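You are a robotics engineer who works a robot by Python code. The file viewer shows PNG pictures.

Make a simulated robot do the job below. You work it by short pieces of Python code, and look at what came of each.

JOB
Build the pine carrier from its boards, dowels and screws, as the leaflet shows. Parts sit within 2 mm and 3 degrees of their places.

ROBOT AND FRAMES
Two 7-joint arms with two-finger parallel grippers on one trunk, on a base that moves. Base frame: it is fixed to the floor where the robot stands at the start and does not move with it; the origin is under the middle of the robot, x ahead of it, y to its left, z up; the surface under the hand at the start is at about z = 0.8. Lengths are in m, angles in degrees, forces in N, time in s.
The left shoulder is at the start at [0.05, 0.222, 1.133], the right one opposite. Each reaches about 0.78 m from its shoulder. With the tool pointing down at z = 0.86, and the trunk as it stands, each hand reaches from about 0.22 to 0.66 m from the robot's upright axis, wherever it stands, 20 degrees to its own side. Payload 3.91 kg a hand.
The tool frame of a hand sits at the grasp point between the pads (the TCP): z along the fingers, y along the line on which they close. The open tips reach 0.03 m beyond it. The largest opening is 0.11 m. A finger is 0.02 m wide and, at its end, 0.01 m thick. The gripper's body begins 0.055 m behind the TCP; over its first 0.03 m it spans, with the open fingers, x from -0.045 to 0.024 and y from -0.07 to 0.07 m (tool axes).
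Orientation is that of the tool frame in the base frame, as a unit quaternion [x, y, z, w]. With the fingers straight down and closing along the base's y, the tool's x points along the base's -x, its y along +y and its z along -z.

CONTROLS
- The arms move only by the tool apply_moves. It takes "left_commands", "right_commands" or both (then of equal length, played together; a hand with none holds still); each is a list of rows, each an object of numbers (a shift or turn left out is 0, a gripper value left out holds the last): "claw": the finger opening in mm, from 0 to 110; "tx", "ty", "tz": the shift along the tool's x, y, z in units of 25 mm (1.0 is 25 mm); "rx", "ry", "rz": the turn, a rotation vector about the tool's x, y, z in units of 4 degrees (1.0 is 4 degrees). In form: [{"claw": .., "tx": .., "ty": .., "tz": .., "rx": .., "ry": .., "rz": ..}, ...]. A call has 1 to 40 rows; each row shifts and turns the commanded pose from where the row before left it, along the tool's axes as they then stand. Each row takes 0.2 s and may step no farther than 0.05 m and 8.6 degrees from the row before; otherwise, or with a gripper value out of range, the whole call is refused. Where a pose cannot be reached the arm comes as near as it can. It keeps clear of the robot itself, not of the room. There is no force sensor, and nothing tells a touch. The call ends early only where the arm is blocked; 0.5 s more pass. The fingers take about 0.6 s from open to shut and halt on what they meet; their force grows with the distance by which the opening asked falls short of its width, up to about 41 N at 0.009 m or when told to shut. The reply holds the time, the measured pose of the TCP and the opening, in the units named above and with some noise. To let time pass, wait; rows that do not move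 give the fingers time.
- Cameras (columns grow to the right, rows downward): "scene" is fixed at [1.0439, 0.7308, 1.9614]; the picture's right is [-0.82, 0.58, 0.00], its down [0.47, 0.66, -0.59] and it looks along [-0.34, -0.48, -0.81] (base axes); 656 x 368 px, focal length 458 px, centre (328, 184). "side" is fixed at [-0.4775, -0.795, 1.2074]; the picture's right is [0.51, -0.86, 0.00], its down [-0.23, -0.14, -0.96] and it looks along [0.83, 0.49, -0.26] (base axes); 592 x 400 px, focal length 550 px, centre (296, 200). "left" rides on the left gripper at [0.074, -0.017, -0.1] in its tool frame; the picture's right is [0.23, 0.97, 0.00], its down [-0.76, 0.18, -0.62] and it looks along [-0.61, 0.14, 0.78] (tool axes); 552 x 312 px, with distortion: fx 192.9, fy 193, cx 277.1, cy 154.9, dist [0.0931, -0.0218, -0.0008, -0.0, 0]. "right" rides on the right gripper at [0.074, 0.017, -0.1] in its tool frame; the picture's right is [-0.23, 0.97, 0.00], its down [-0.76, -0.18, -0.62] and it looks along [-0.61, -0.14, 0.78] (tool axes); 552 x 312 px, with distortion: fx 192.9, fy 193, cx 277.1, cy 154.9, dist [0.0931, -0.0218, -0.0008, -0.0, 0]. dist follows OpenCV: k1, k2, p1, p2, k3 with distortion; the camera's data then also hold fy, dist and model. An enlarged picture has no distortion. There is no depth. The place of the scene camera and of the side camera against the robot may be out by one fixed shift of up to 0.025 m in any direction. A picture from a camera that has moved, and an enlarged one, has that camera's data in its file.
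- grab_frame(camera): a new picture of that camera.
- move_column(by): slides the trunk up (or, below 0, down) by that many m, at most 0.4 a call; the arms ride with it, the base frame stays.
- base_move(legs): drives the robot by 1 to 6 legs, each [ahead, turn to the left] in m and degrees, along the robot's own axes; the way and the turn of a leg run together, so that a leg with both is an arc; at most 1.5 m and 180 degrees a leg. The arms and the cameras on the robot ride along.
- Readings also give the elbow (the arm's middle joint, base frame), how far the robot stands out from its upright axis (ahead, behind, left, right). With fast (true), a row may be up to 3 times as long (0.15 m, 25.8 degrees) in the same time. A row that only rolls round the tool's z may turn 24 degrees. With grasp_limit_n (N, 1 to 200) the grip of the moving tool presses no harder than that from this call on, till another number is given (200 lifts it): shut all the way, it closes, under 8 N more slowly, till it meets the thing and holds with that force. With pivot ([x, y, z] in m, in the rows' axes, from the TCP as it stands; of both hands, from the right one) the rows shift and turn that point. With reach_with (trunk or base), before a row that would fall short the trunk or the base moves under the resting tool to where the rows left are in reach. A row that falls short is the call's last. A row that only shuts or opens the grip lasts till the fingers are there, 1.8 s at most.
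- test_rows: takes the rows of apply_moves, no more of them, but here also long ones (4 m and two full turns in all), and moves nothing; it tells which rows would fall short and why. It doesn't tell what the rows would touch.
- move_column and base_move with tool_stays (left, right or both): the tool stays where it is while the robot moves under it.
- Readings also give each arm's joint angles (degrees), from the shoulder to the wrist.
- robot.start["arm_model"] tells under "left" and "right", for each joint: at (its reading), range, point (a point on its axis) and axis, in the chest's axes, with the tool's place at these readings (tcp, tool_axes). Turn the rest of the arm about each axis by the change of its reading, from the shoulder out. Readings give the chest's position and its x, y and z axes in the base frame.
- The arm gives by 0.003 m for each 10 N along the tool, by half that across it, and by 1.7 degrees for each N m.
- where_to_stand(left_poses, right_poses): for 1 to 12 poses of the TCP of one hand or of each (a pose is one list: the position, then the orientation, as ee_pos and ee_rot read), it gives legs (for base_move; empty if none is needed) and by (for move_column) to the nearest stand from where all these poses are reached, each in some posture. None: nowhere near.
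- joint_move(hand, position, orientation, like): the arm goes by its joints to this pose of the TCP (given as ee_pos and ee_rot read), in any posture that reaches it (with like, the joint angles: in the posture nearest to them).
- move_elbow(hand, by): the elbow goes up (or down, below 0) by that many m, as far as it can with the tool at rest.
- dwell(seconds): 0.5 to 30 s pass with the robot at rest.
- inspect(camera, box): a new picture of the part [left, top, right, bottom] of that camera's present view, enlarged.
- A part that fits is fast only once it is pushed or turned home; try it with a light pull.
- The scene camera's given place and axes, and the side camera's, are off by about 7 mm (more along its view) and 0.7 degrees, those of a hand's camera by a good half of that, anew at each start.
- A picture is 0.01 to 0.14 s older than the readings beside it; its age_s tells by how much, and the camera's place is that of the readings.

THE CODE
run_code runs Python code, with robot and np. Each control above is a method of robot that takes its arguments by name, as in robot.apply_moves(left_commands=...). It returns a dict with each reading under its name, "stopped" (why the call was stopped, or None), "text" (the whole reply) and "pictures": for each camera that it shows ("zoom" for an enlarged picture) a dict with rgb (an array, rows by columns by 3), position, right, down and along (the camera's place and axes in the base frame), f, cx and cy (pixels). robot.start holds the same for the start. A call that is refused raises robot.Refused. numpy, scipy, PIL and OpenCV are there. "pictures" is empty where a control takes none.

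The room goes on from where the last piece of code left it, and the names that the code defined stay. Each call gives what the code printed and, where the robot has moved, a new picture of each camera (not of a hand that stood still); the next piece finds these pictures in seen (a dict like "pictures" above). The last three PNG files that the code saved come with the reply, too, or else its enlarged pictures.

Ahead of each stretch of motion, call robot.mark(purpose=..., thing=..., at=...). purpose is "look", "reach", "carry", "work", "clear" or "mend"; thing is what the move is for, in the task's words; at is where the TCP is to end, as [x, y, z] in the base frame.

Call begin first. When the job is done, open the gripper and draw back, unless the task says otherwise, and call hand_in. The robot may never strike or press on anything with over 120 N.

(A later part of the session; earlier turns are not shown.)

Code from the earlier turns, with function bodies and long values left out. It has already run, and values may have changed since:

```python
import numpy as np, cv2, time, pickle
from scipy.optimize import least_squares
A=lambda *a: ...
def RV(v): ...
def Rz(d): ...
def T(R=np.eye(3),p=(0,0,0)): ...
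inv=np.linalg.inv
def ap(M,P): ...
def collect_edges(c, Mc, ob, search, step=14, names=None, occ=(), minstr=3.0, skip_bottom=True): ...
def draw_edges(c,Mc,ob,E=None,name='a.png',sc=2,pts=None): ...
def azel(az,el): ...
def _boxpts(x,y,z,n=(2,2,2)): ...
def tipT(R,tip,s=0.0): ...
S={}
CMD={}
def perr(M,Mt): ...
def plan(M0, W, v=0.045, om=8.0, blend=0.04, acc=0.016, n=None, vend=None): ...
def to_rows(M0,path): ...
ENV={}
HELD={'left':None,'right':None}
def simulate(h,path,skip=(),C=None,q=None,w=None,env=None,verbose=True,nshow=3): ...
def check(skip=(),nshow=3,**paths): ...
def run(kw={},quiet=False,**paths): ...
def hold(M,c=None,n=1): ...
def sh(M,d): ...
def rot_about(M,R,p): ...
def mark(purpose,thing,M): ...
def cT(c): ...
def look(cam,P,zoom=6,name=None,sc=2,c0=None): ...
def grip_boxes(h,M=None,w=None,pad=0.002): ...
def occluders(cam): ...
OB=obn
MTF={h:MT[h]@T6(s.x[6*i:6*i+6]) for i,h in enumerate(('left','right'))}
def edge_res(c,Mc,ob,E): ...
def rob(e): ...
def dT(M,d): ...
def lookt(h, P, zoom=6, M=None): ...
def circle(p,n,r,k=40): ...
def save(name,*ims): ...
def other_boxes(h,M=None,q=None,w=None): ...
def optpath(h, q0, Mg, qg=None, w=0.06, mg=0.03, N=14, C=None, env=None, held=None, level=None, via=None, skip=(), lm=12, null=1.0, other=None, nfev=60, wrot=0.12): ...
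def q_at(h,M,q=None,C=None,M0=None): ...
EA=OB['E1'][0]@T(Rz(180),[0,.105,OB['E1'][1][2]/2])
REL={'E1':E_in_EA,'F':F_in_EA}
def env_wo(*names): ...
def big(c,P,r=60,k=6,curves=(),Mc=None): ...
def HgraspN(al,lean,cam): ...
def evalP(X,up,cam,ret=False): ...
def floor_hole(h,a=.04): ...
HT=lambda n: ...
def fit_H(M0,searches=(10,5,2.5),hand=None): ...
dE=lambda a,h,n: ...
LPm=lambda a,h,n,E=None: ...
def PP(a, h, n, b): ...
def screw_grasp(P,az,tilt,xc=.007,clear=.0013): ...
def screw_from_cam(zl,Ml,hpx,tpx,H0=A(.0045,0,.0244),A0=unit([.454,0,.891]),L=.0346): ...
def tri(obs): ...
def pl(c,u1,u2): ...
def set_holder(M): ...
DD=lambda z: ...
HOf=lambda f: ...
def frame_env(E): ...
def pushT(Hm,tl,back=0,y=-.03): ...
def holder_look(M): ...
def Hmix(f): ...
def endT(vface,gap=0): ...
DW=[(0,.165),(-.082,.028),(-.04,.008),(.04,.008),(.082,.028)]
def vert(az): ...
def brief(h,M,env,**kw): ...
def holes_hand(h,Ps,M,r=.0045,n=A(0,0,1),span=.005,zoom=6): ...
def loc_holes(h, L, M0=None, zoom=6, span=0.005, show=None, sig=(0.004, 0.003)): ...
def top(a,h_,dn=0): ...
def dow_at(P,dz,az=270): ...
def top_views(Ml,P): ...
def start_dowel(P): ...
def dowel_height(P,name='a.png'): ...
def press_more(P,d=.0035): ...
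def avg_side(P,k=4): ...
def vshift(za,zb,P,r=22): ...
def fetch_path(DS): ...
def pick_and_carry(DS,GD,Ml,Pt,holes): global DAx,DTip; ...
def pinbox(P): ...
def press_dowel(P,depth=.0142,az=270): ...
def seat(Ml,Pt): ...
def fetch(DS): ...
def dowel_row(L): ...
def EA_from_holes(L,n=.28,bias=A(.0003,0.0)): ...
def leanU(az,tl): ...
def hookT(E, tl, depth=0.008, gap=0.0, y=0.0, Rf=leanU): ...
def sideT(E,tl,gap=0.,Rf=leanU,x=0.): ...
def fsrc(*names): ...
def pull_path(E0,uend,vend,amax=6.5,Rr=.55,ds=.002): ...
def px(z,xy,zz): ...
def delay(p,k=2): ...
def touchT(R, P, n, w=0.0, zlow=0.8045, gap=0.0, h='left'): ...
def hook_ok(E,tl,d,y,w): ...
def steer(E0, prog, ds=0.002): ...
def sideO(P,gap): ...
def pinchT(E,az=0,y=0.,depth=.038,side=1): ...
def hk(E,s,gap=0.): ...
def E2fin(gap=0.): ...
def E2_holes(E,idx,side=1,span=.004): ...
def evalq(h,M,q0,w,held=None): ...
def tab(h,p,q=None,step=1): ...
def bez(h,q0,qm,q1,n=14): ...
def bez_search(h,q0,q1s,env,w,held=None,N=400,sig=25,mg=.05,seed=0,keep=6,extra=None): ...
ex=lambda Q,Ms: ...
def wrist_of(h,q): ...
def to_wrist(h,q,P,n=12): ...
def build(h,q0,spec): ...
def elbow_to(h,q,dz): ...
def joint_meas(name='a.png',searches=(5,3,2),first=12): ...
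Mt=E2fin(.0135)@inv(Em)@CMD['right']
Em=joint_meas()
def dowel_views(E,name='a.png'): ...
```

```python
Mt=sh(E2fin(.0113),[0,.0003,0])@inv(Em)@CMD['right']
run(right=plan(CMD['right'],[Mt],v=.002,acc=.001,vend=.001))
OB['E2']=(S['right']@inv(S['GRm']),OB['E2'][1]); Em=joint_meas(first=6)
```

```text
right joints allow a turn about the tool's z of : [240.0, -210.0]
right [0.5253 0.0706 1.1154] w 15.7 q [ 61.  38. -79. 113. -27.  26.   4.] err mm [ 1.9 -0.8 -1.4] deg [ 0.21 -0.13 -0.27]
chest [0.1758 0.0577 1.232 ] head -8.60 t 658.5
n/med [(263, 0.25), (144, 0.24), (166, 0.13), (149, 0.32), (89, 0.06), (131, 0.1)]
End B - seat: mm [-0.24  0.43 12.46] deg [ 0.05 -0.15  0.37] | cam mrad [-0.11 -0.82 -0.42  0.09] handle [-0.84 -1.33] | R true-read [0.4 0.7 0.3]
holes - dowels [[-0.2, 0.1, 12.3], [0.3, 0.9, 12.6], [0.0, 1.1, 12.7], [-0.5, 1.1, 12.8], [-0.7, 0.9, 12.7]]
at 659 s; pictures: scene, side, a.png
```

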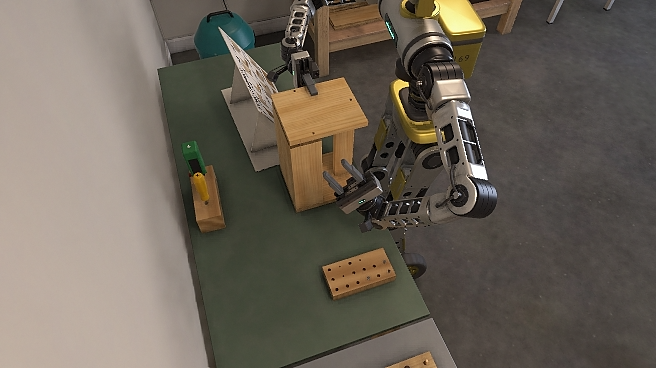

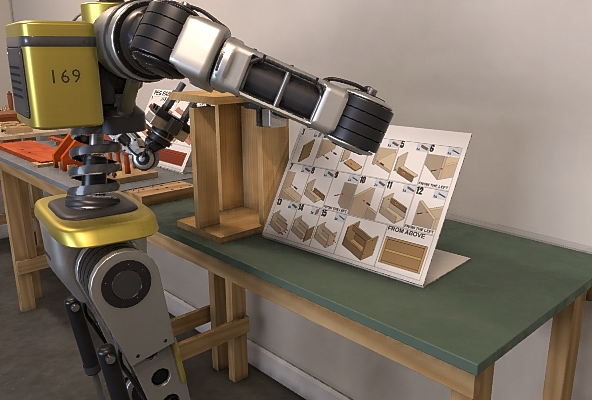

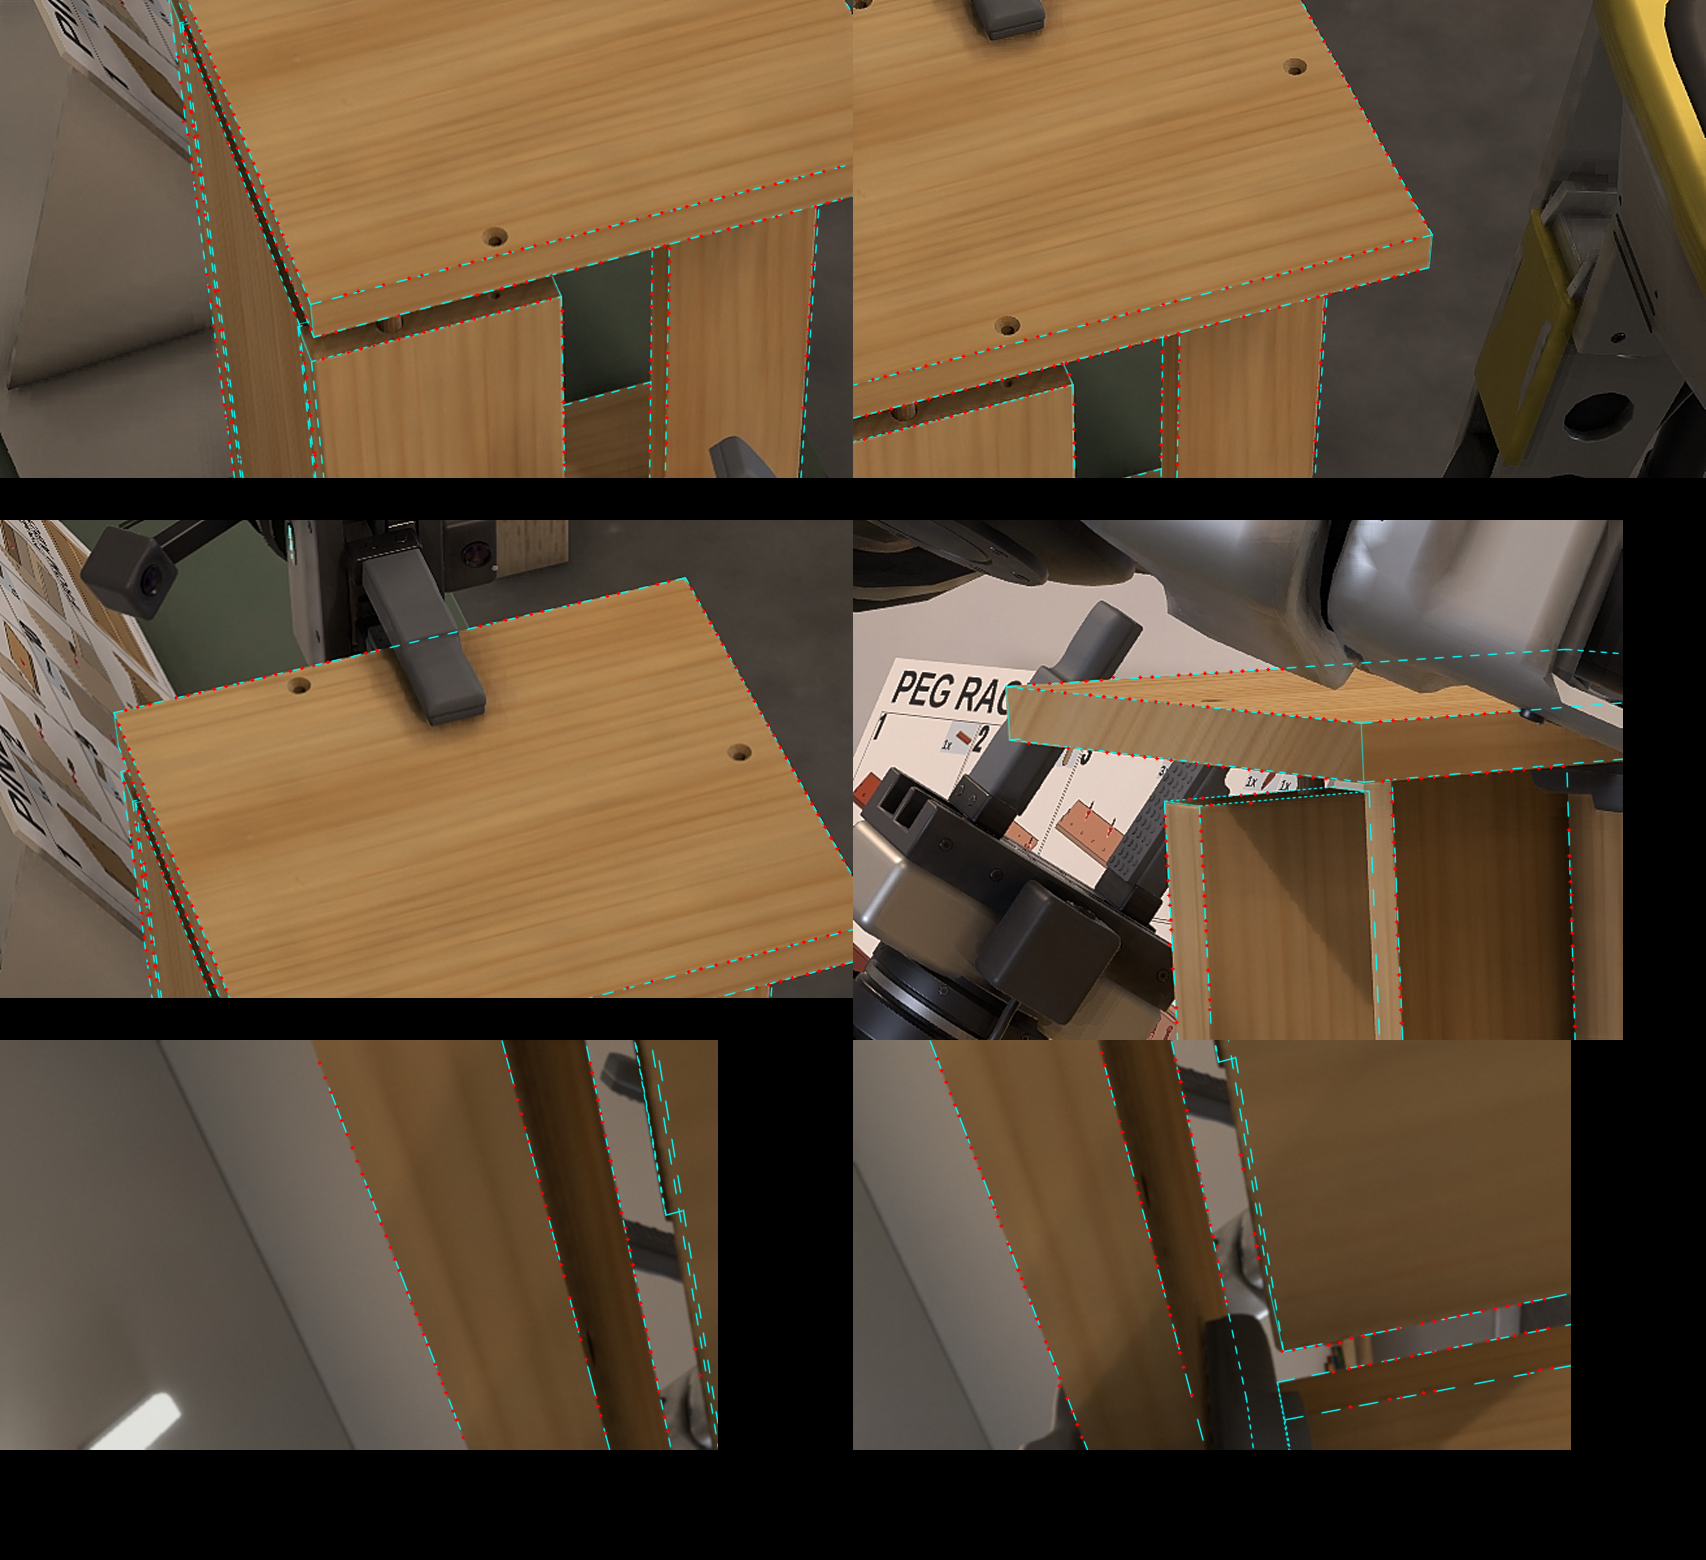

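```python
Mt=rot_about(CMD['right'],Rz(-.22),top(0,.165)); 
mark('work','End B',sh(Mt,[0,0,-.008]))
run(right=plan(CMD['right'],[sh(Mt,[0,0,-.001]),sh(Mt,[0,0,-.0055])],v=.0012,acc=.0008,vend=.001,blend=0))
OB['E2']=(sh(Em,[0,0,-.004]),OB['E2'][1]); Em=joint_meas(first=8)
```

```text
right joints allow a turn about the tool's z of : [250.0, -210.0]
right [0.5249 0.0711 1.1111] w 15.7 q [ 60.  38. -79. 113. -28.  27.   3.] err mm [ 1.7 -0.2 -0.2] deg [ 0.41 -0.35 -0.13]
chest [0.1758 0.0577 1.2321] head -8.60 t 660.0
n/med [(260, 0.24), (147, 0.15), (128, 0.11), (143, 0.39), (85, 0.07), (116, 0.11)]
End B - seat: mm [-0.41 -0.28  7.09] deg [ 0.45 -0.32  0.23] | cam mrad [-0.4  -0.94 -0.66  0.11] handle [-0.61 -0.45] | R true-read [ 0.9 -0.4 -1.4]
holes - dowels [[-0.4, -0.5, 6.8], [-0.0, 0.1, 6.9], [-0.2, 0.2, 7.3], [-0.5, 0.2, 7.9], [-0.7, 0.1, 8.2]]
at 660 s; pictures: scene, right, side, a.png
```

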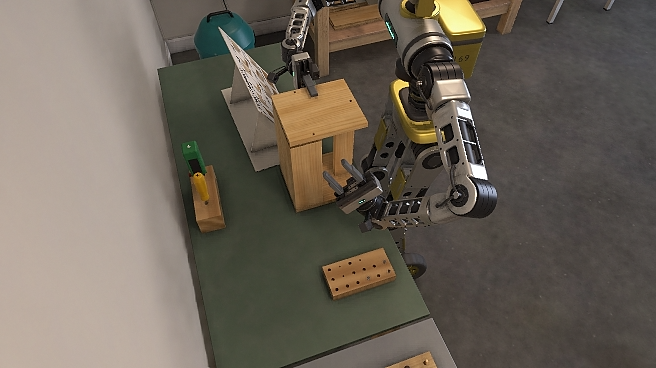

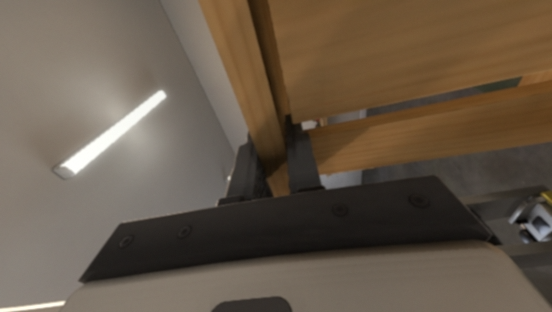

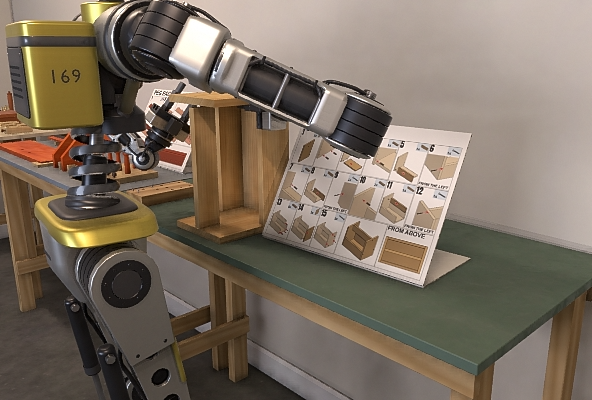

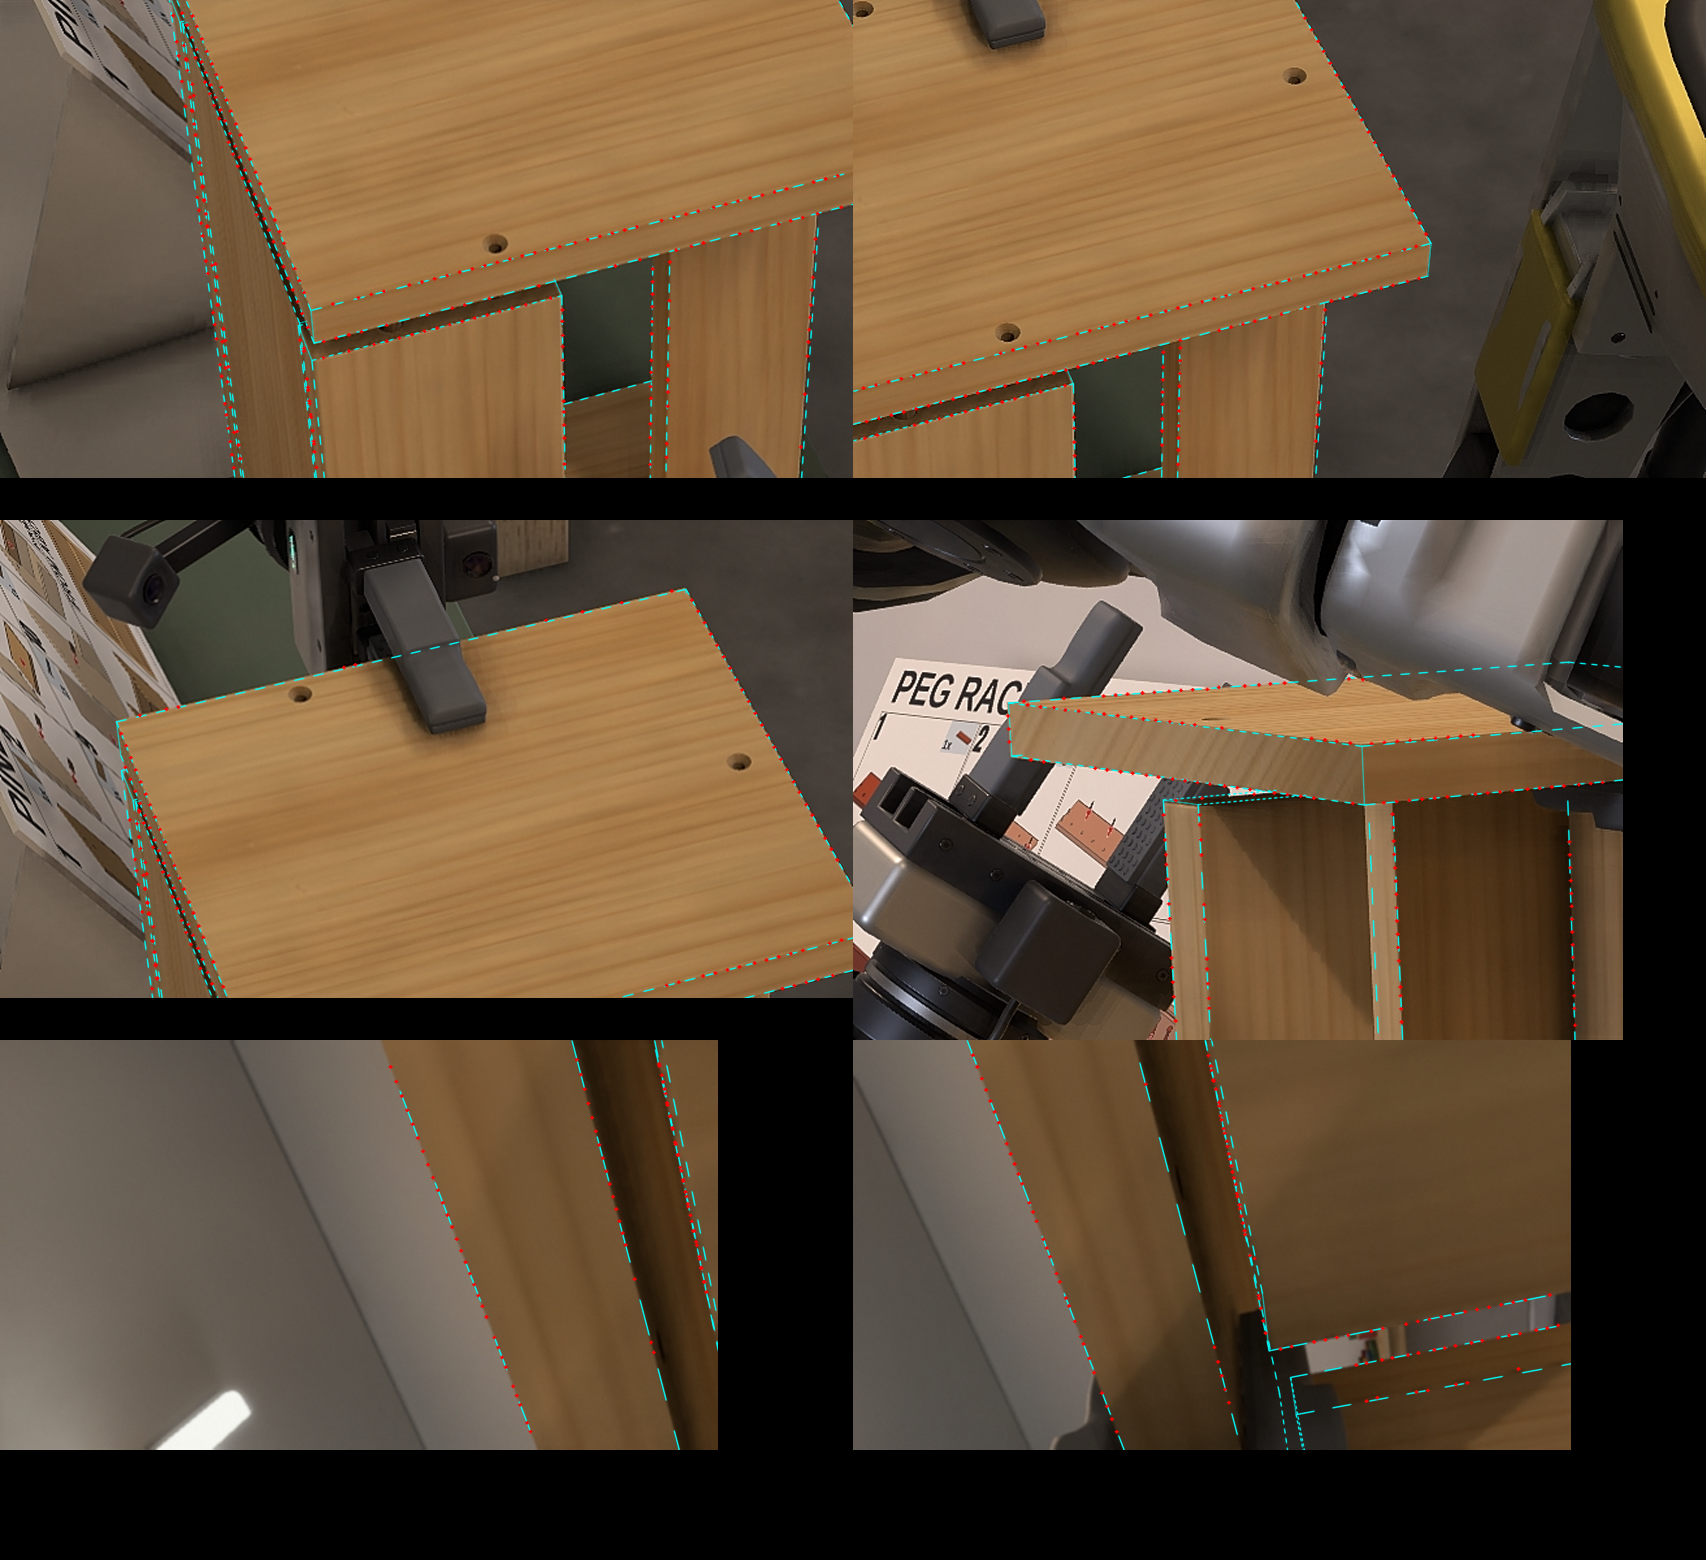

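```python
HELD['right']=None; ENV['E2']=OB['E2']
for k in ('t0','t1','t2','t3','t4'): ENV.pop(k,None)
KO={'ko':(T(p=[.53,.145,.96]),A(.23,.19,.32))}; envk=dict(ENV); envk.update(KO)
Rsb=T(vert(90),[.50,-.16,1.16]); Rw=CMD['right']@T(p=[0,0,-.075])
WR=[Rw]+optpath('right',q_at('right',Rw),Rsb,[119,50,-100,120,-66,89,-30],w=.04,mg=.04,env=envk,null=1.5)
pR=plan(CMD['right'],WR,v=.035,om=8,acc=.012,blend=.015); QR,_=simulate('right',pR,w=.036,nshow=6); tab('right',pR,step=3)
def pressT(a,h_,n,az=-90): return tipT(vert(az),top(a,h_,.0156+n))
for az in (-90,-45):
    Mp=pressT(0,.047,.03,az)
    WL=optpath('left',S['leftq'],Mp,[108,38,-85,110,-68,88,0 if az==-90 else 45],w=.02,mg=.04,env=envk,other=other_boxes('left',pR[-1][0],QR[-1],.04),null=2)
    pL=plan(CMD['left'],WL,v=.04,om=8,acc=.012,vend=.01); check(left=pL,right=pR,nshow=5); tab('left',pL,step=2)
```

```text
optpath right costs [0.012] len 0.17 q end [102.  48. -79. 119. -73. 103. -24.]
right 19 rows; ik err 0.0 mm; limit margin (12, 6, 18); q end [102.  48. -79. 119. -73. 103. -24.] clear [(8, 'tip', 'E2', 1), (8, 'finger', 'E2', 0), (18, 'finger', 'S1', 0), (19, 'tip', 'S1', 1), (55, 'cam', 'sheet', 0), (55, 'tip', 'H', 0)]
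[0.523 0.059 1.111] [-0.  1. -0.] [ 59.  40. -78. 113. -27.  28.   3.] 
[ 0.521 -0.014  1.114] [-0.08  0.99 -0.09] [ 61.  51. -74. 112. -26.  44.  -0.] 
[ 0.515 -0.045  1.122] [-0.23  0.91 -0.36] [ 73.  51. -76. 109. -37.  61.  -1.] 
[ 0.51  -0.076  1.131] [-0.29  0.72 -0.62] [ 83.  50. -77. 108. -46.  75.  -5.] 
[ 0.505 -0.107  1.141] [-0.26  0.47 -0.84] [ 91.  49. -78. 110. -56.  88. -11.] 
[ 0.502 -0.139  1.152] [-0.13  0.19 -0.97] [ 98.  48. -78. 115. -66.  98. -18.] 
[ 0.5  -0.16  1.16] [ 0.  0. -1.] [102.  48. -79. 119. -73. 103. -24.] 
optpath left costs [0.05] len 0.48 q end [103.  41. -81. 108. -75. 103. -12.]
left 26 rows; ik err 0.0 mm; limit margin (3, 6, 25); q end [ 92.  39. -67. 108. -81. 112. -10.] clear [(22, 'tip', 'E2', 25), (39, 'box', 'E2', 6), (39, 'box', 'S2', 6), (46, 'tip', 'F', 25), (49, 'body', 'E2', 4)]
right 19 rows; ik err 0.0 mm; limit margin (12, 6, 18); q end [102.  48. -79. 119. -73. 103. -24.] clear [(-2, 'finger', 'E2', 0), (-2, 'tip', 'E2', 1), (18, 'finger', 'S1', 0), (19, 'tip', 'S1', 1), (55, 'cam', 'sheet', 0)]
arm gap (0.122, 'cam', 'cam', 25)
test_rows: every row is in reach 
[0.557 0.352 1.102] [ 0.52 -0.29  0.8 ] [   5.   78.  -60.  109. -116.  -99.   51.] 
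[0.611 0.329 1.112] [ 0.59 -0.32  0.74] [  11.   75.  -57.  108. -111.  -84.   45.] 
[0.68  0.305 1.137] [ 0.7  -0.4   0.59] [  20.   75.  -53.  109. -104.  -61.   36.] 
[0.727 0.284 1.159] [ 0.79 -0.48  0.38] [ 29.  76. -50. 111. -95. -37.  26.] 
[0.751 0.259 1.172] [ 0.8  -0.58  0.16] [ 37.  74. -47. 111. -86. -14.  13.] 
[0.756 0.232 1.178] [ 0.73 -0.68 -0.04] [ 48.  72. -49. 109. -82.   7.   4.] 
[0.74  0.208 1.18 ] [ 0.62 -0.75 -0.24] [ 53.  70. -48. 109. -80.  26.  -3.] 
[0.715 0.192 1.183] [ 0.48 -0.77 -0.43] [ 61.  68. -48. 109. -79.  44.  -8.] 
[0.687 0.179 1.186] [ 0.34 -0.71 -0.61] [ 69.  64. -50. 109. -79.  62. -10.] 
[0.658 0.168 1.189] [ 0.21 -0.59 -0.78] [ 77.  58. -53. 109. -80.  79. -11.] 
[0.63  0.158 1.19 ] [ 0.11 -0.41 -0.9 ] [ 85.  51. -57. 108. -80.  93. -11.] 
[0.606 0.15  1.181] [ 0.04 -0.19 -0.98] [ 90.  44. -63. 108. -80. 105. -10.] 
[0.593 0.146 1.173] [ 0.   -0.03 -1.  ] [ 92.  40. -66. 108. -81. 111. -10.] 
optpath left costs [0.045] len 0.48 q end [103.  41. -81. 108. -75. 103.  33.]
left 24 rows; ik err 16.0 mm; limit margin (14, 3, 10); q end [ 131.   38. -115.  108.  -60.   83.   24.] clear [(22, 'tip', 'E2', 23), (40, 'box', 'S2', 6), (40, 'box', 'E2', 7), (46, 'tip', 'F', 23), (46, 'body', 'E2', 5)]
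right 19 rows; ik err 0.0 mm; limit margin (12, 6, 18); q end [102.  48. -79. 119. -73. 103. -24.] clear [(-2, 'finger', 'E2', 0), (-2, 'tip', 'E2', 1), (18, 'finger', 'S1', 0), (19, 'tip', 'S1', 1), (55, 'cam', 'sheet', 0)]
arm gap (0.138, 'body', 'cam', 23)
test_rows: left hand would fall short: row 13, 14, 15, 16, 17, 18, 19, 20, 21, 22, 23, 24 (row 13: joint 3, 5 at its end (1 is at the shoulder); short by 0.01 m and 5.0 degrees; another posture of the arm reaches the last pose; with reach_with the robot looks for a place from which the rows are in reach) 
[0.557 0.352 1.1  ] [ 0.52 -0.29  0.8 ] [   5.   78.  -60.  109. -116.  -99.   52.] 
[0.611 0.329 1.1  ] [ 0.59 -0.34  0.73] [  11.   75.  -58.  107. -113.  -84.   50.] 
[0.68  0.303 1.113] [ 0.71 -0.44  0.55] [  20.   74.  -55.  107. -107.  -61.   46.] 
[0.727 0.285 1.128] [ 0.79 -0.53  0.31] [  28.   76.  -52.  108. -101.  -36.   42.] 
[0.752 0.266 1.139] [ 0.8  -0.59  0.06] [ 37.  75. -50. 109. -95. -11.  36.] 
[0.759 0.245 1.149] [ 0.72 -0.67 -0.18] [ 118.   72. -133.  107. -112.   -8.   67.] 
[0.744 0.221 1.16 ] [ 0.58 -0.72 -0.39] [ 108.   72. -111.  105.  -57.   21.    8.] 
[0.719 0.202 1.171] [ 0.42 -0.69 -0.59] [ 116.   68. -112.  105.  -61.   38.   14.] 
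[0.687 0.183 1.182] [ 0.28 -0.58 -0.77] [ 123.   61. -113.  105.  -62.   54.   17.] 
[0.651 0.167 1.192] [ 0.16 -0.4  -0.9 ] [ 128.   54. -113.  105.  -61.   67.   20.] 
[0.615 0.153 1.188] [ 0.06 -0.18 -0.98] [ 131.   45. -114.  107.  -60.   78.   23.] 
[0.594 0.147 1.174] [ 0.01 -0.03 -1.  ] [ 131.   39. -115.  108.  -60.   82.   24.]
at 660 s; pictures: scene, side
```

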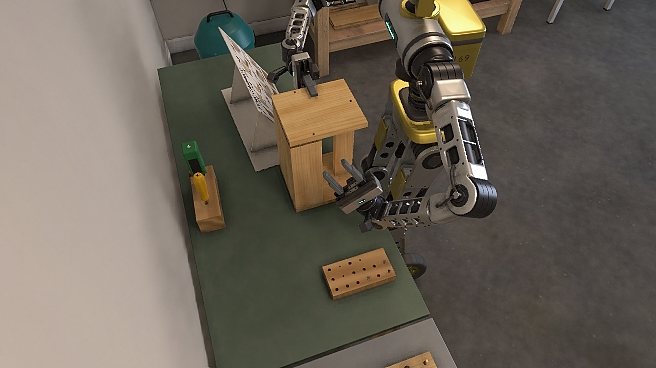

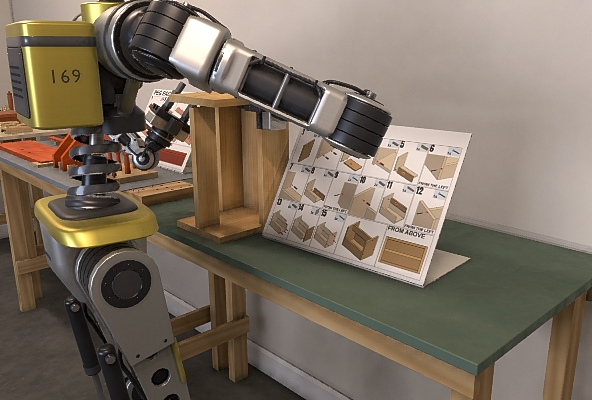

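```python
def pressT(a,h_,n,tl=6,az=-90):
    R=RV(np.radians(tl)*azel(160+90,0))@vert(az); X=_boxpts((-.01,.01),(-.01,.01),(.03,.03),(2,2,1))@R.T; low=X[np.argmin(X[:,2])]; c=X.mean(0)
    return T(R,top(a,h_,.0156+n)-A((c[0]+low[0])/2,(c[1]+low[1])/2,low[2]))
Mp=pressT(0,.047,.028); print(Mp.round(3))
WL=optpath('left',S['leftq'],Mp,[108,38,-85,110,-68,88,0],w=.02,mg=.04,env=envk,other=other_boxes('left',pR[-1][0],QR[-1],.04),null=2)
WL[1]=(WL[1],0)
pL=plan(CMD['left'],WL,v=.04,om=8,acc=.012,vend=.01); check(left=pL,right=pR,nshow=5)
ok='every row' in robot.test_rows(left_commands=to_rows(CMD['left'],pL))['text']
if ok:
    mark('clear','End B',Rsb); run(right=hold(CMD['right'],38,1),quiet=True)
    mark('reach','End B',pressT(0,.047,.007)); run(left=pL,right=pR)
```

```text
[[-0.002 -0.995  0.098  0.592]
 [-0.999 -0.002 -0.036  0.142]
 [ 0.036 -0.098 -0.995  1.17 ]
 [ 0.     0.     0.     1.   ]]
optpath left costs [0.051] len 0.51 q end [ 98.  42. -75. 112. -81. 104. -10.]
left 26 rows; ik err 0.0 mm; limit margin (8, 6, 25); q end [ 94.  41. -70. 112. -83. 107.  -9.] clear [(21, 'tip', 'E2', 25), (39, 'box', 'E2', 6), (40, 'box', 'S2', 5), (48, 'tip', 'F', 25), (54, 'body', 'E2', 3)]
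right 19 rows; ik err 0.0 mm; limit margin (12, 6, 18); q end [102.  48. -79. 119. -73. 103. -24.] clear [(-2, 'finger', 'E2', 0), (-2, 'tip', 'E2', 1), (18, 'finger', 'S1', 0), (19, 'tip', 'S1', 1), (55, 'cam', 'sheet', 0)]
arm gap (0.118, 'cam', 'cam', 25)
test_rows: every row is in reach 
right joints allow a turn about the tool's z of : [250.0, -210.0]
left joints allow a turn about the tool's z of : [160.0, -180.0]
right joints allow a turn about the tool's z of : [200.0, -150.0]
left [0.5924 0.1424 1.1662] w 0.3 q [104.  43. -83. 113. -79.  99. -10.] err mm [ 0.   0.9 -4. ] deg [ 0.15 -0.11 -0.05]
right [ 0.4994 -0.16    1.1589] w 37.9 q [102.  49. -80. 120. -73. 102. -24.] err mm [-0.6  0.  -1.1] deg [ 0.37 -0.28 -0.61]
chest [0.1766 0.0578 1.2329] head -8.60 t 666.1
at 666 s; pictures: scene, right, left, side
```

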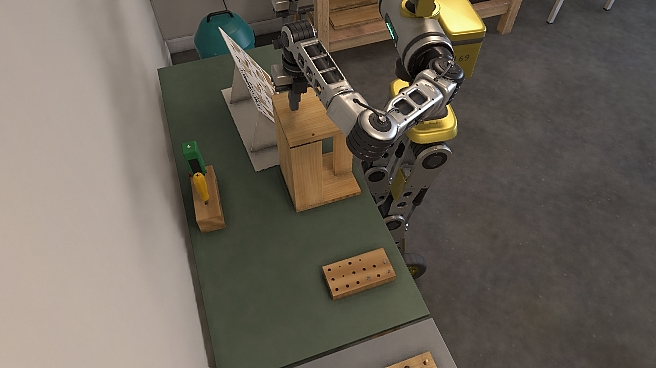

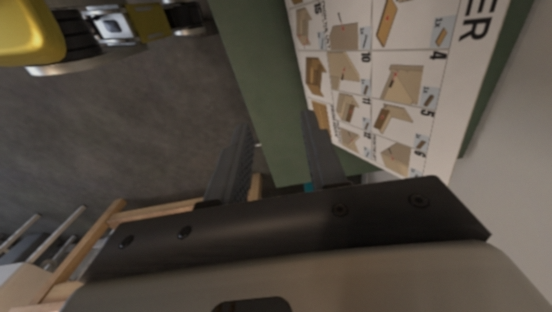

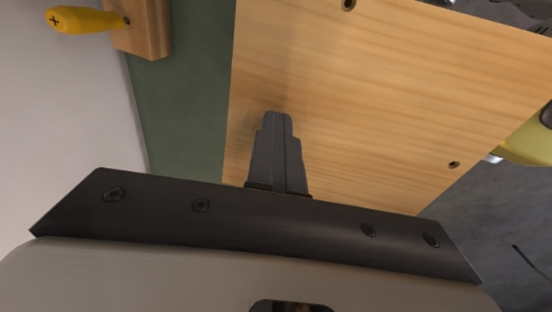

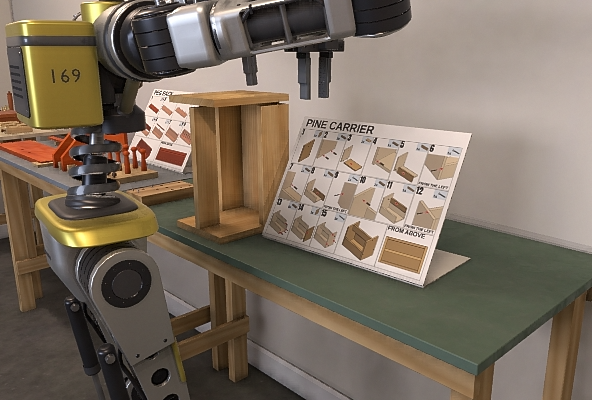

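```python
def gap_meas(name='a.png',searches=(5,3,2),guess=None):
    E0=OB['E2'][0].copy() if guess is None else E2fin(guess); Vs=[look('scene',ap(EA,[.05,.08,.28]),6)]
    Vs+=[look('side',ap(EA,P),6) for P in ([0,.17,.275],[-.08,.05,.275])]
    for c in Vs: c['occ']=occluders(c['cam'])
    names=['E2','S1','S2','F','H']; base=dict(OB)
    def obs(x):
        o=dict(base); o['E2']=(dT(E0,x[:6]),base['E2'][1]); o['H']=(sh(base['H'][0],[x[10],x[11],0]),base['H'][1]); return o
    pr=np.r_[.001,.001,.01,.05,.05,.003,[.001]*4,.001,.001]; x=np.zeros(12)
    def cams(x): return [cT(c)@T(RV(np.r_[x[6:8] if c['cam']=='scene' else x[8:10],0])) for c in Vs]
    for search in searches:
        o=obs(x)
        for c,M in zip(Vs,cams(x)): c['E']=collect_edges(c,M,o,search,names=names,occ=c['occ'],skip_bottom=False,step=8)
        def f(x): o=obs(x); return np.concatenate([x/pr]+[rob(edge_res(c,M,o,c['E'])/(0.15*search)) for c,M in zip(Vs,cams(x))])
        x=least_squares(f,x,x_scale=.001).x
    o=obs(x); e=perr(o['E2'][0],E2fin()); print('End B - seat: mm',e[0].round(2),'deg',e[1].round(2),'cam',(x[6:10]*1e3).round(2))
    print('gaps (handle, t0..t3)',[round(float((ap(o['E2'][0],ap(inv(E2fin()),top(a,h_)))-top(a,h_))[2]*1e3),1) for a,h_ in DW])
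    save(name,*[draw_edges(c,M,o,c['E'],None,1.5) for c,M in zip(Vs,cams(x))]); OB['E2']=o['E2']; ENV['E2']=o['E2']
def tipn():
    X=ap(S['left'],_boxpts((-.01,.01),(-.01,.01),(.03,.03),(2,2,1))); return (X[:,2].min()-top(0,0,.0156)[2])*1e3
dCz=.004
pa=plan(CMD['left'],[pressT(0,.047,.010+dCz)],v=.007,acc=.004,vend=.003); pb=plan(pa[-1][0],[pressT(0,.047,-.014+dCz)],v=.003,acc=.003,vend=.0015)
mark('work','End B',pressT(0,.047,0)); run(left=pa+pb); print('tip n',tipn())
gap_meas(guess=max(tipn(),0)/1e3,searches=(7,4,2))
```

```text
left joints allow a turn about the tool's z of : [160.0, -180.0]
left [0.5918 0.142  1.1464] w 0.3 q [102.  44. -84. 114. -82.  96. -10.] err mm [-0.6  0.5 14.2] deg [-0.02 -0.71  0.02]
chest [0.1746 0.058  1.2318] head -8.59 t 668.8
tip n 4.1338660679870465
End B - seat: mm [0.04 0.05 4.49] deg [-0.02 -0.16  0.09] cam [-0.36 -1.18 -0.19  0.19]
gaps (handle, t0..t3) [4.3, 4.7, 4.8, 4.8, 4.7]
at 669 s; pictures: scene, left, side, a.png
```

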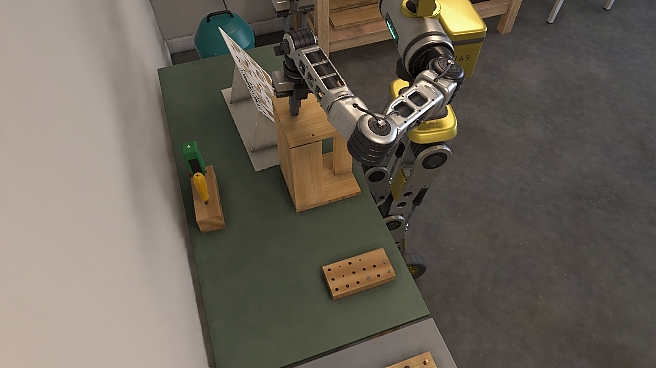

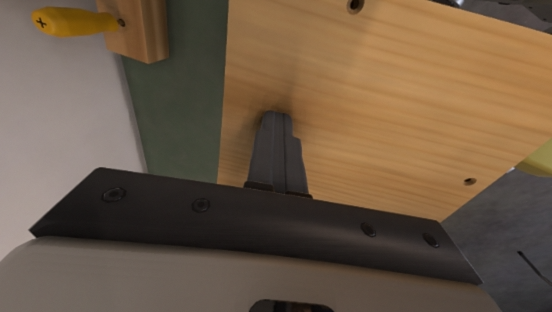

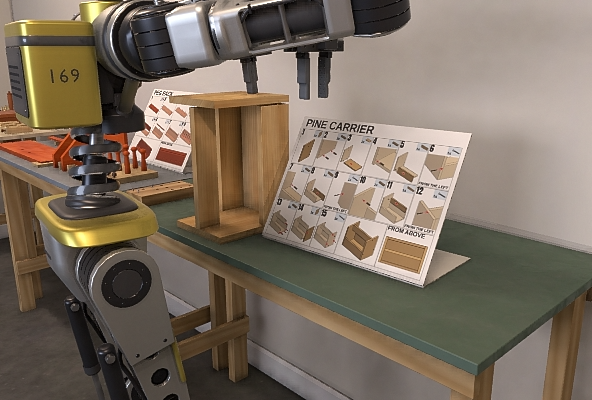

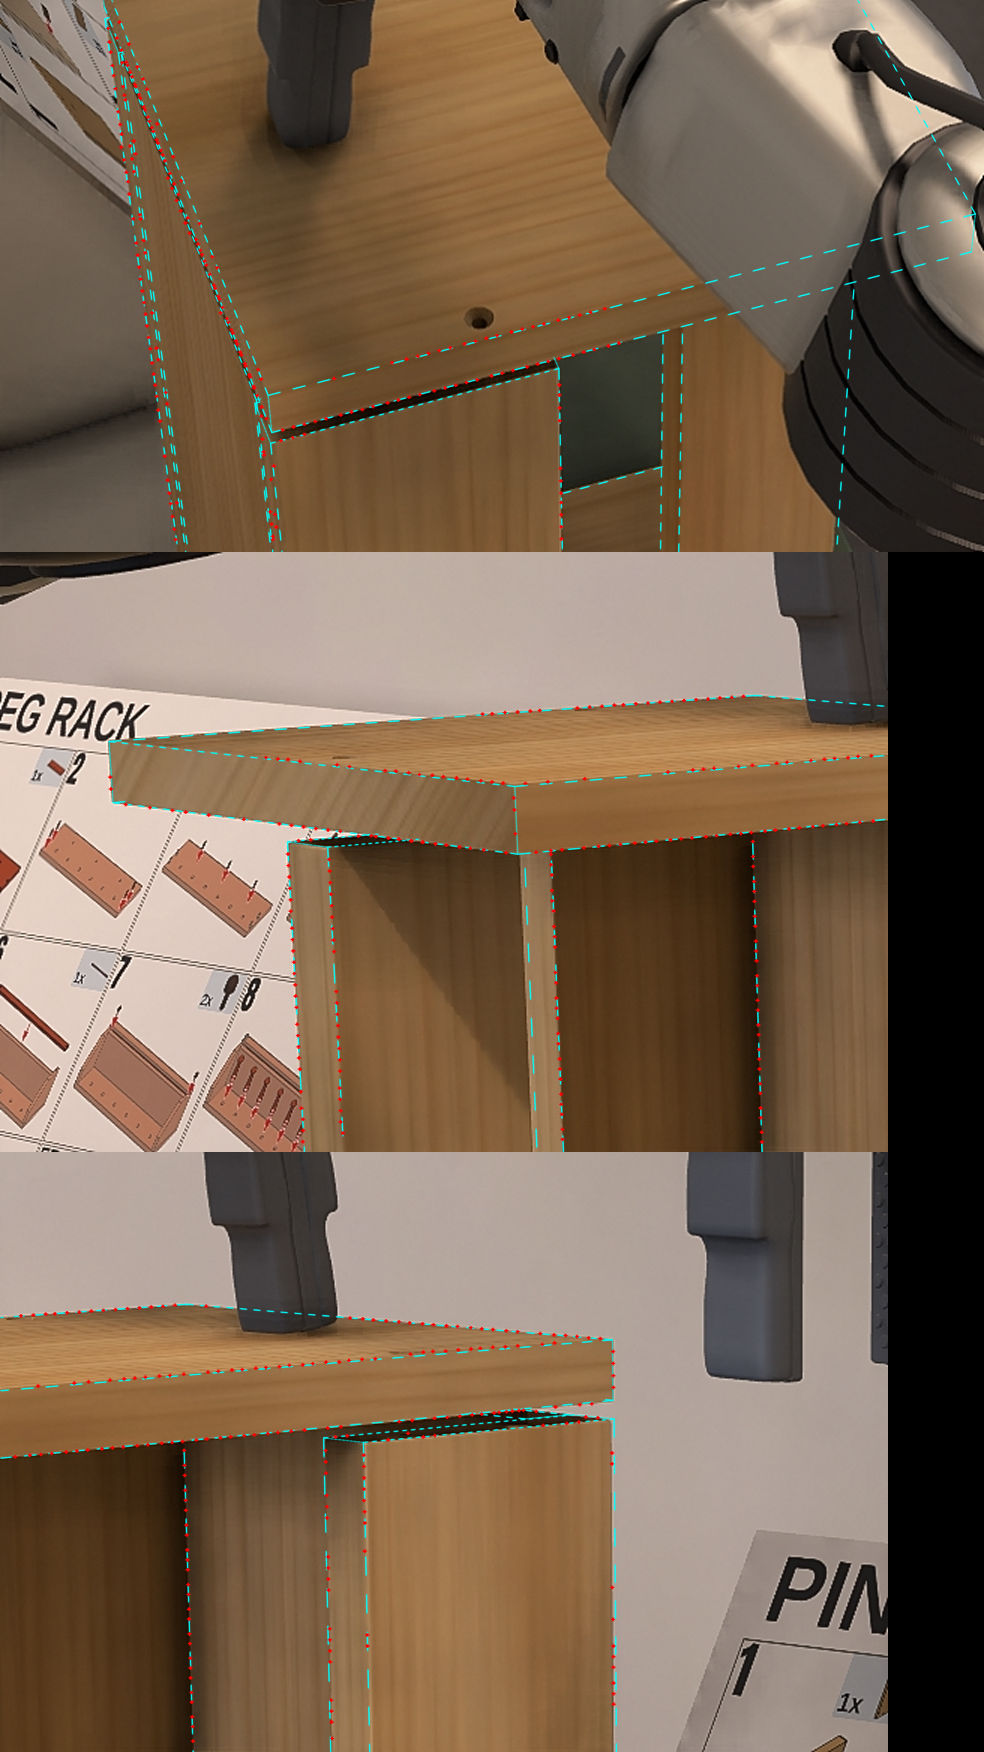

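```python
def press_at(a,h_,n0,depth):
    cur=CMD['left']; up=cur.copy(); up[2,3]=pressT(a,h_,n0+.012+dCz)[2,3]
    pa=plan(cur,[up,pressT(a,h_,n0+.012+dCz),pressT(a,h_,n0+.002+dCz)],v=.025,acc=.008,vend=.004,blend=.004)
    pb=plan(pa[-1][0],[pressT(a,h_,-depth+dCz)],v=.004,acc=.004,vend=.0015)
    simulate('left',pa+pb,env=env_wo('E2','F','S1','S2','H'),w=0)
    mark('work','End B',pressT(a,h_,0)); r=run(left=pa+pb); print('tip n',round(tipn(),2)); return r
press_at(.066,.018,.005,.020)
gap_meas(guess=.002,searches=(8,4,2))
```

```text
left 17 rows; ik err 0.0 mm; limit margin (15, 6, 5); q end [ 99.  54. -85. 112. -85.  96. -23.] clear [(122, 'tip', 'sheet', 0), (195, 'tip', 'gusset', 0), (209, 'fore', 'chest', 1)]
left joints allow a turn about the tool's z of : [150.0, -190.0]
left [0.6207 0.2072 1.144 ] w 0.3 q [101.  54. -84. 112. -84.  97. -23.] err mm [-1.  -0.2 17.8] deg [ 0.17 -1.42  0.04]
chest [0.1733 0.057  1.2311] head -8.59 t 672.5
tip n 1.68
End B - seat: mm [-0.46 -0.62  1.99] deg [-0.22  0.44 -0.06] cam [-0.41 -1.13 -1.06  0.22]
gaps (handle, t0..t3) [2.5, 1.7, 1.4, 1.1, 1.1]
at 673 s; pictures: scene, left, side, a.png
```

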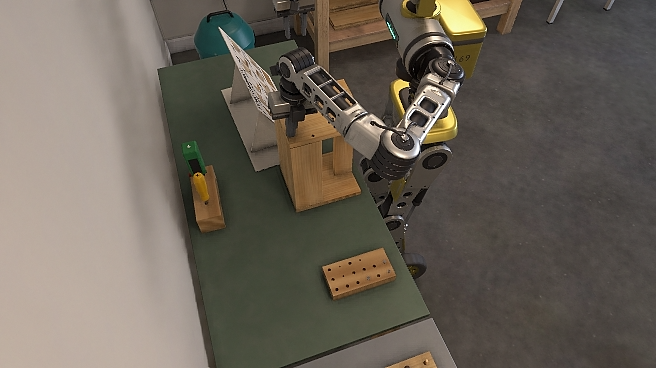

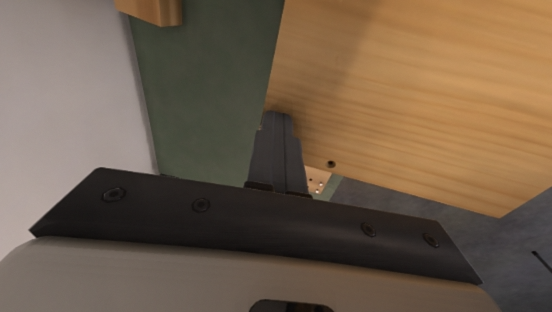

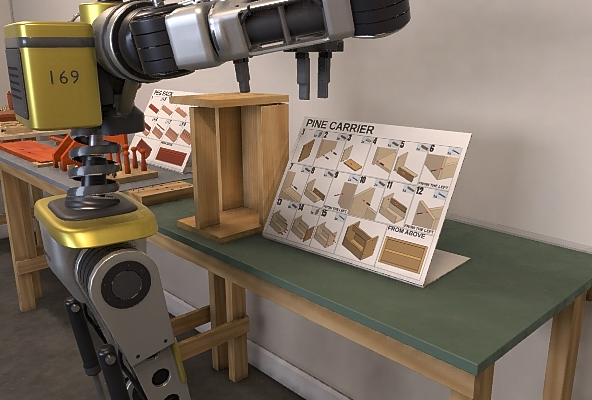

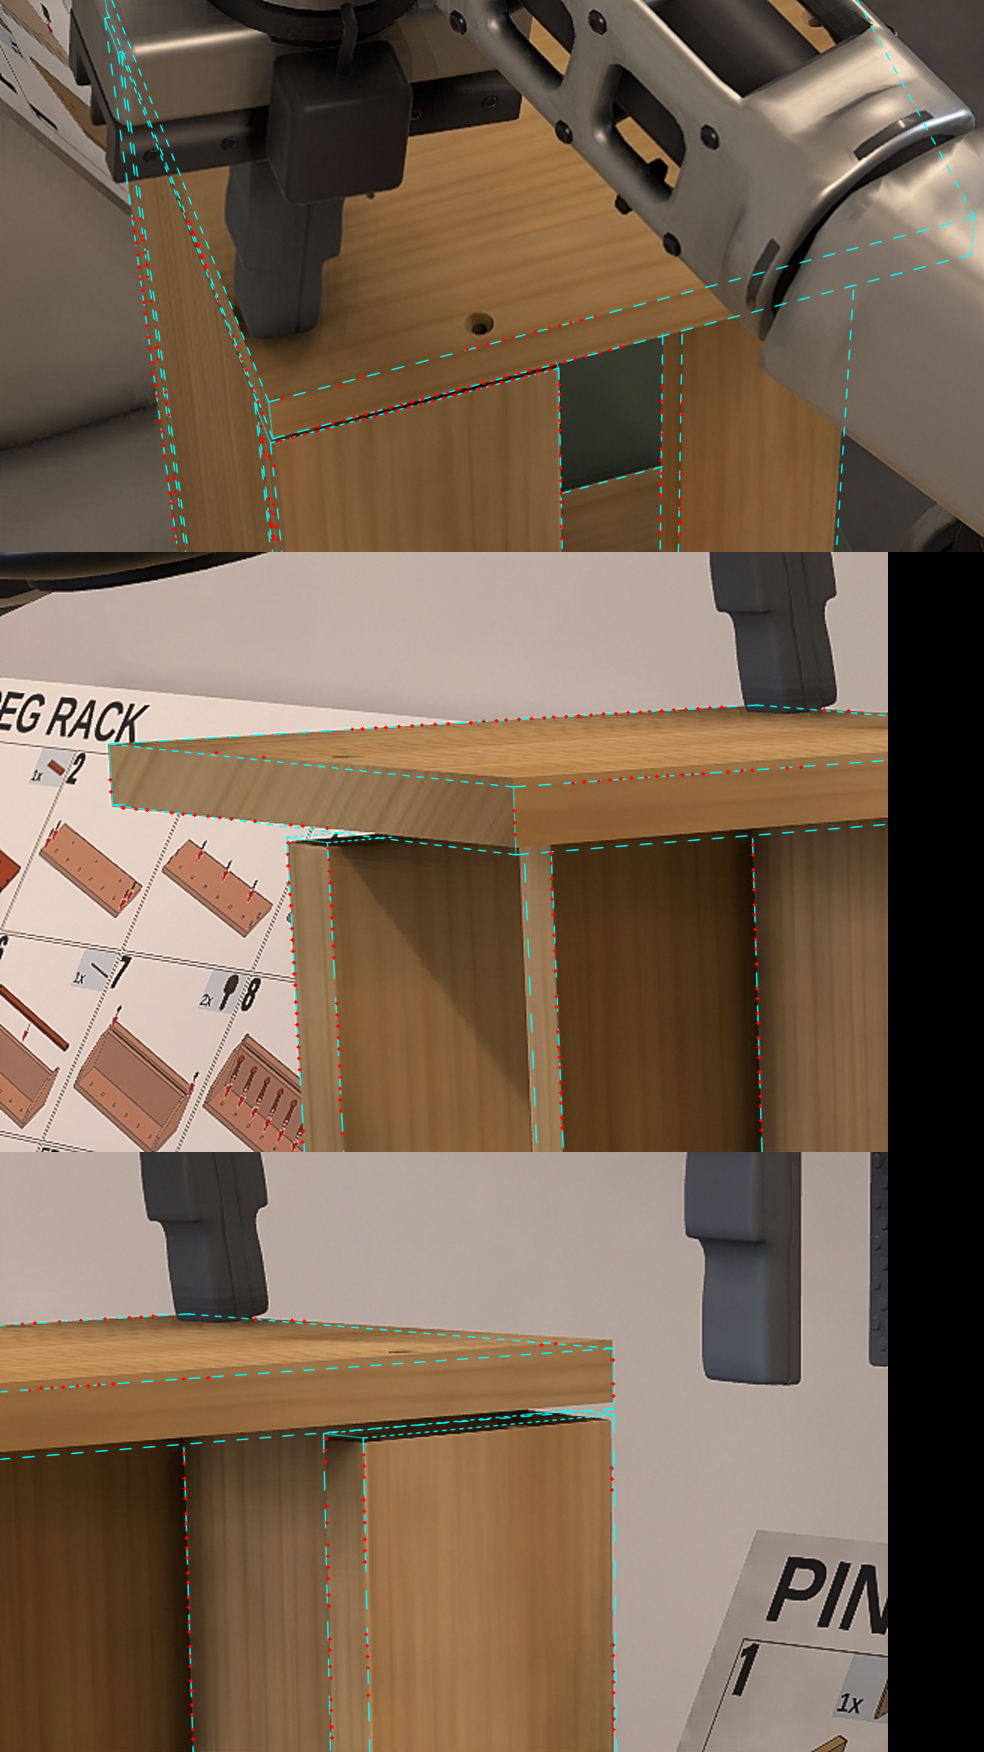

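```python
press_at(-.066,.018,.005,.021)
press_at(0,.170,.006,.016)
gap_meas(guess=.001,searches=(10,6,4,2))
```

```text
left 19 rows; ik err 0.0 mm; limit margin (16, 6, 2); q end [100.  30. -87. 101. -85.  93. -10.] clear [(57, 'tip', 'sheet', 18), (133, 'tip', 'gusset', 18), (221, 'fore', 'chest', 8)]
left joints allow a turn about the tool's z of : [160.0, -180.0]
left [0.6205 0.074  1.1438] w 0.3 q [102.  30. -86. 101. -84.  95. -10.] err mm [-0.5 -1.4 18.6] deg [-0.06 -0.96  0.02]
chest [0.1732 0.0572 1.2289] head -8.59 t 676.5
tip n 1.5
left 20 rows; ik err 0.0 mm; limit margin (6, 4, 19); q end [104.  45. -81. 138. -75.  94.  13.] clear [(61, 'tip', 'sheet', 0), (92, 'body', 'chest', 14), (99, 'body', 'torso', 19)]
left joints allow a turn about the tool's z of : [190.0, -160.0]
left [0.4676 0.1431 1.1423] w 0.3 q [105.  45. -79. 138. -73.  95.  14.] err mm [-1.8  0.9 12.1] deg [ 0.17 -0.27  0.11]
chest [0.1745 0.0575 1.2303] head -8.59 t 680.7
tip n 0.11
End B - seat: mm [0.14 0.55 1.75] deg [ 0.19 -0.67  0.03] cam [-0.52 -1.22  0.15  0.16]
gaps (handle, t0..t3) [1.0, 2.4, 2.8, 3.0, 2.9]
at 681 s; pictures: scene, left, side, a.png
```

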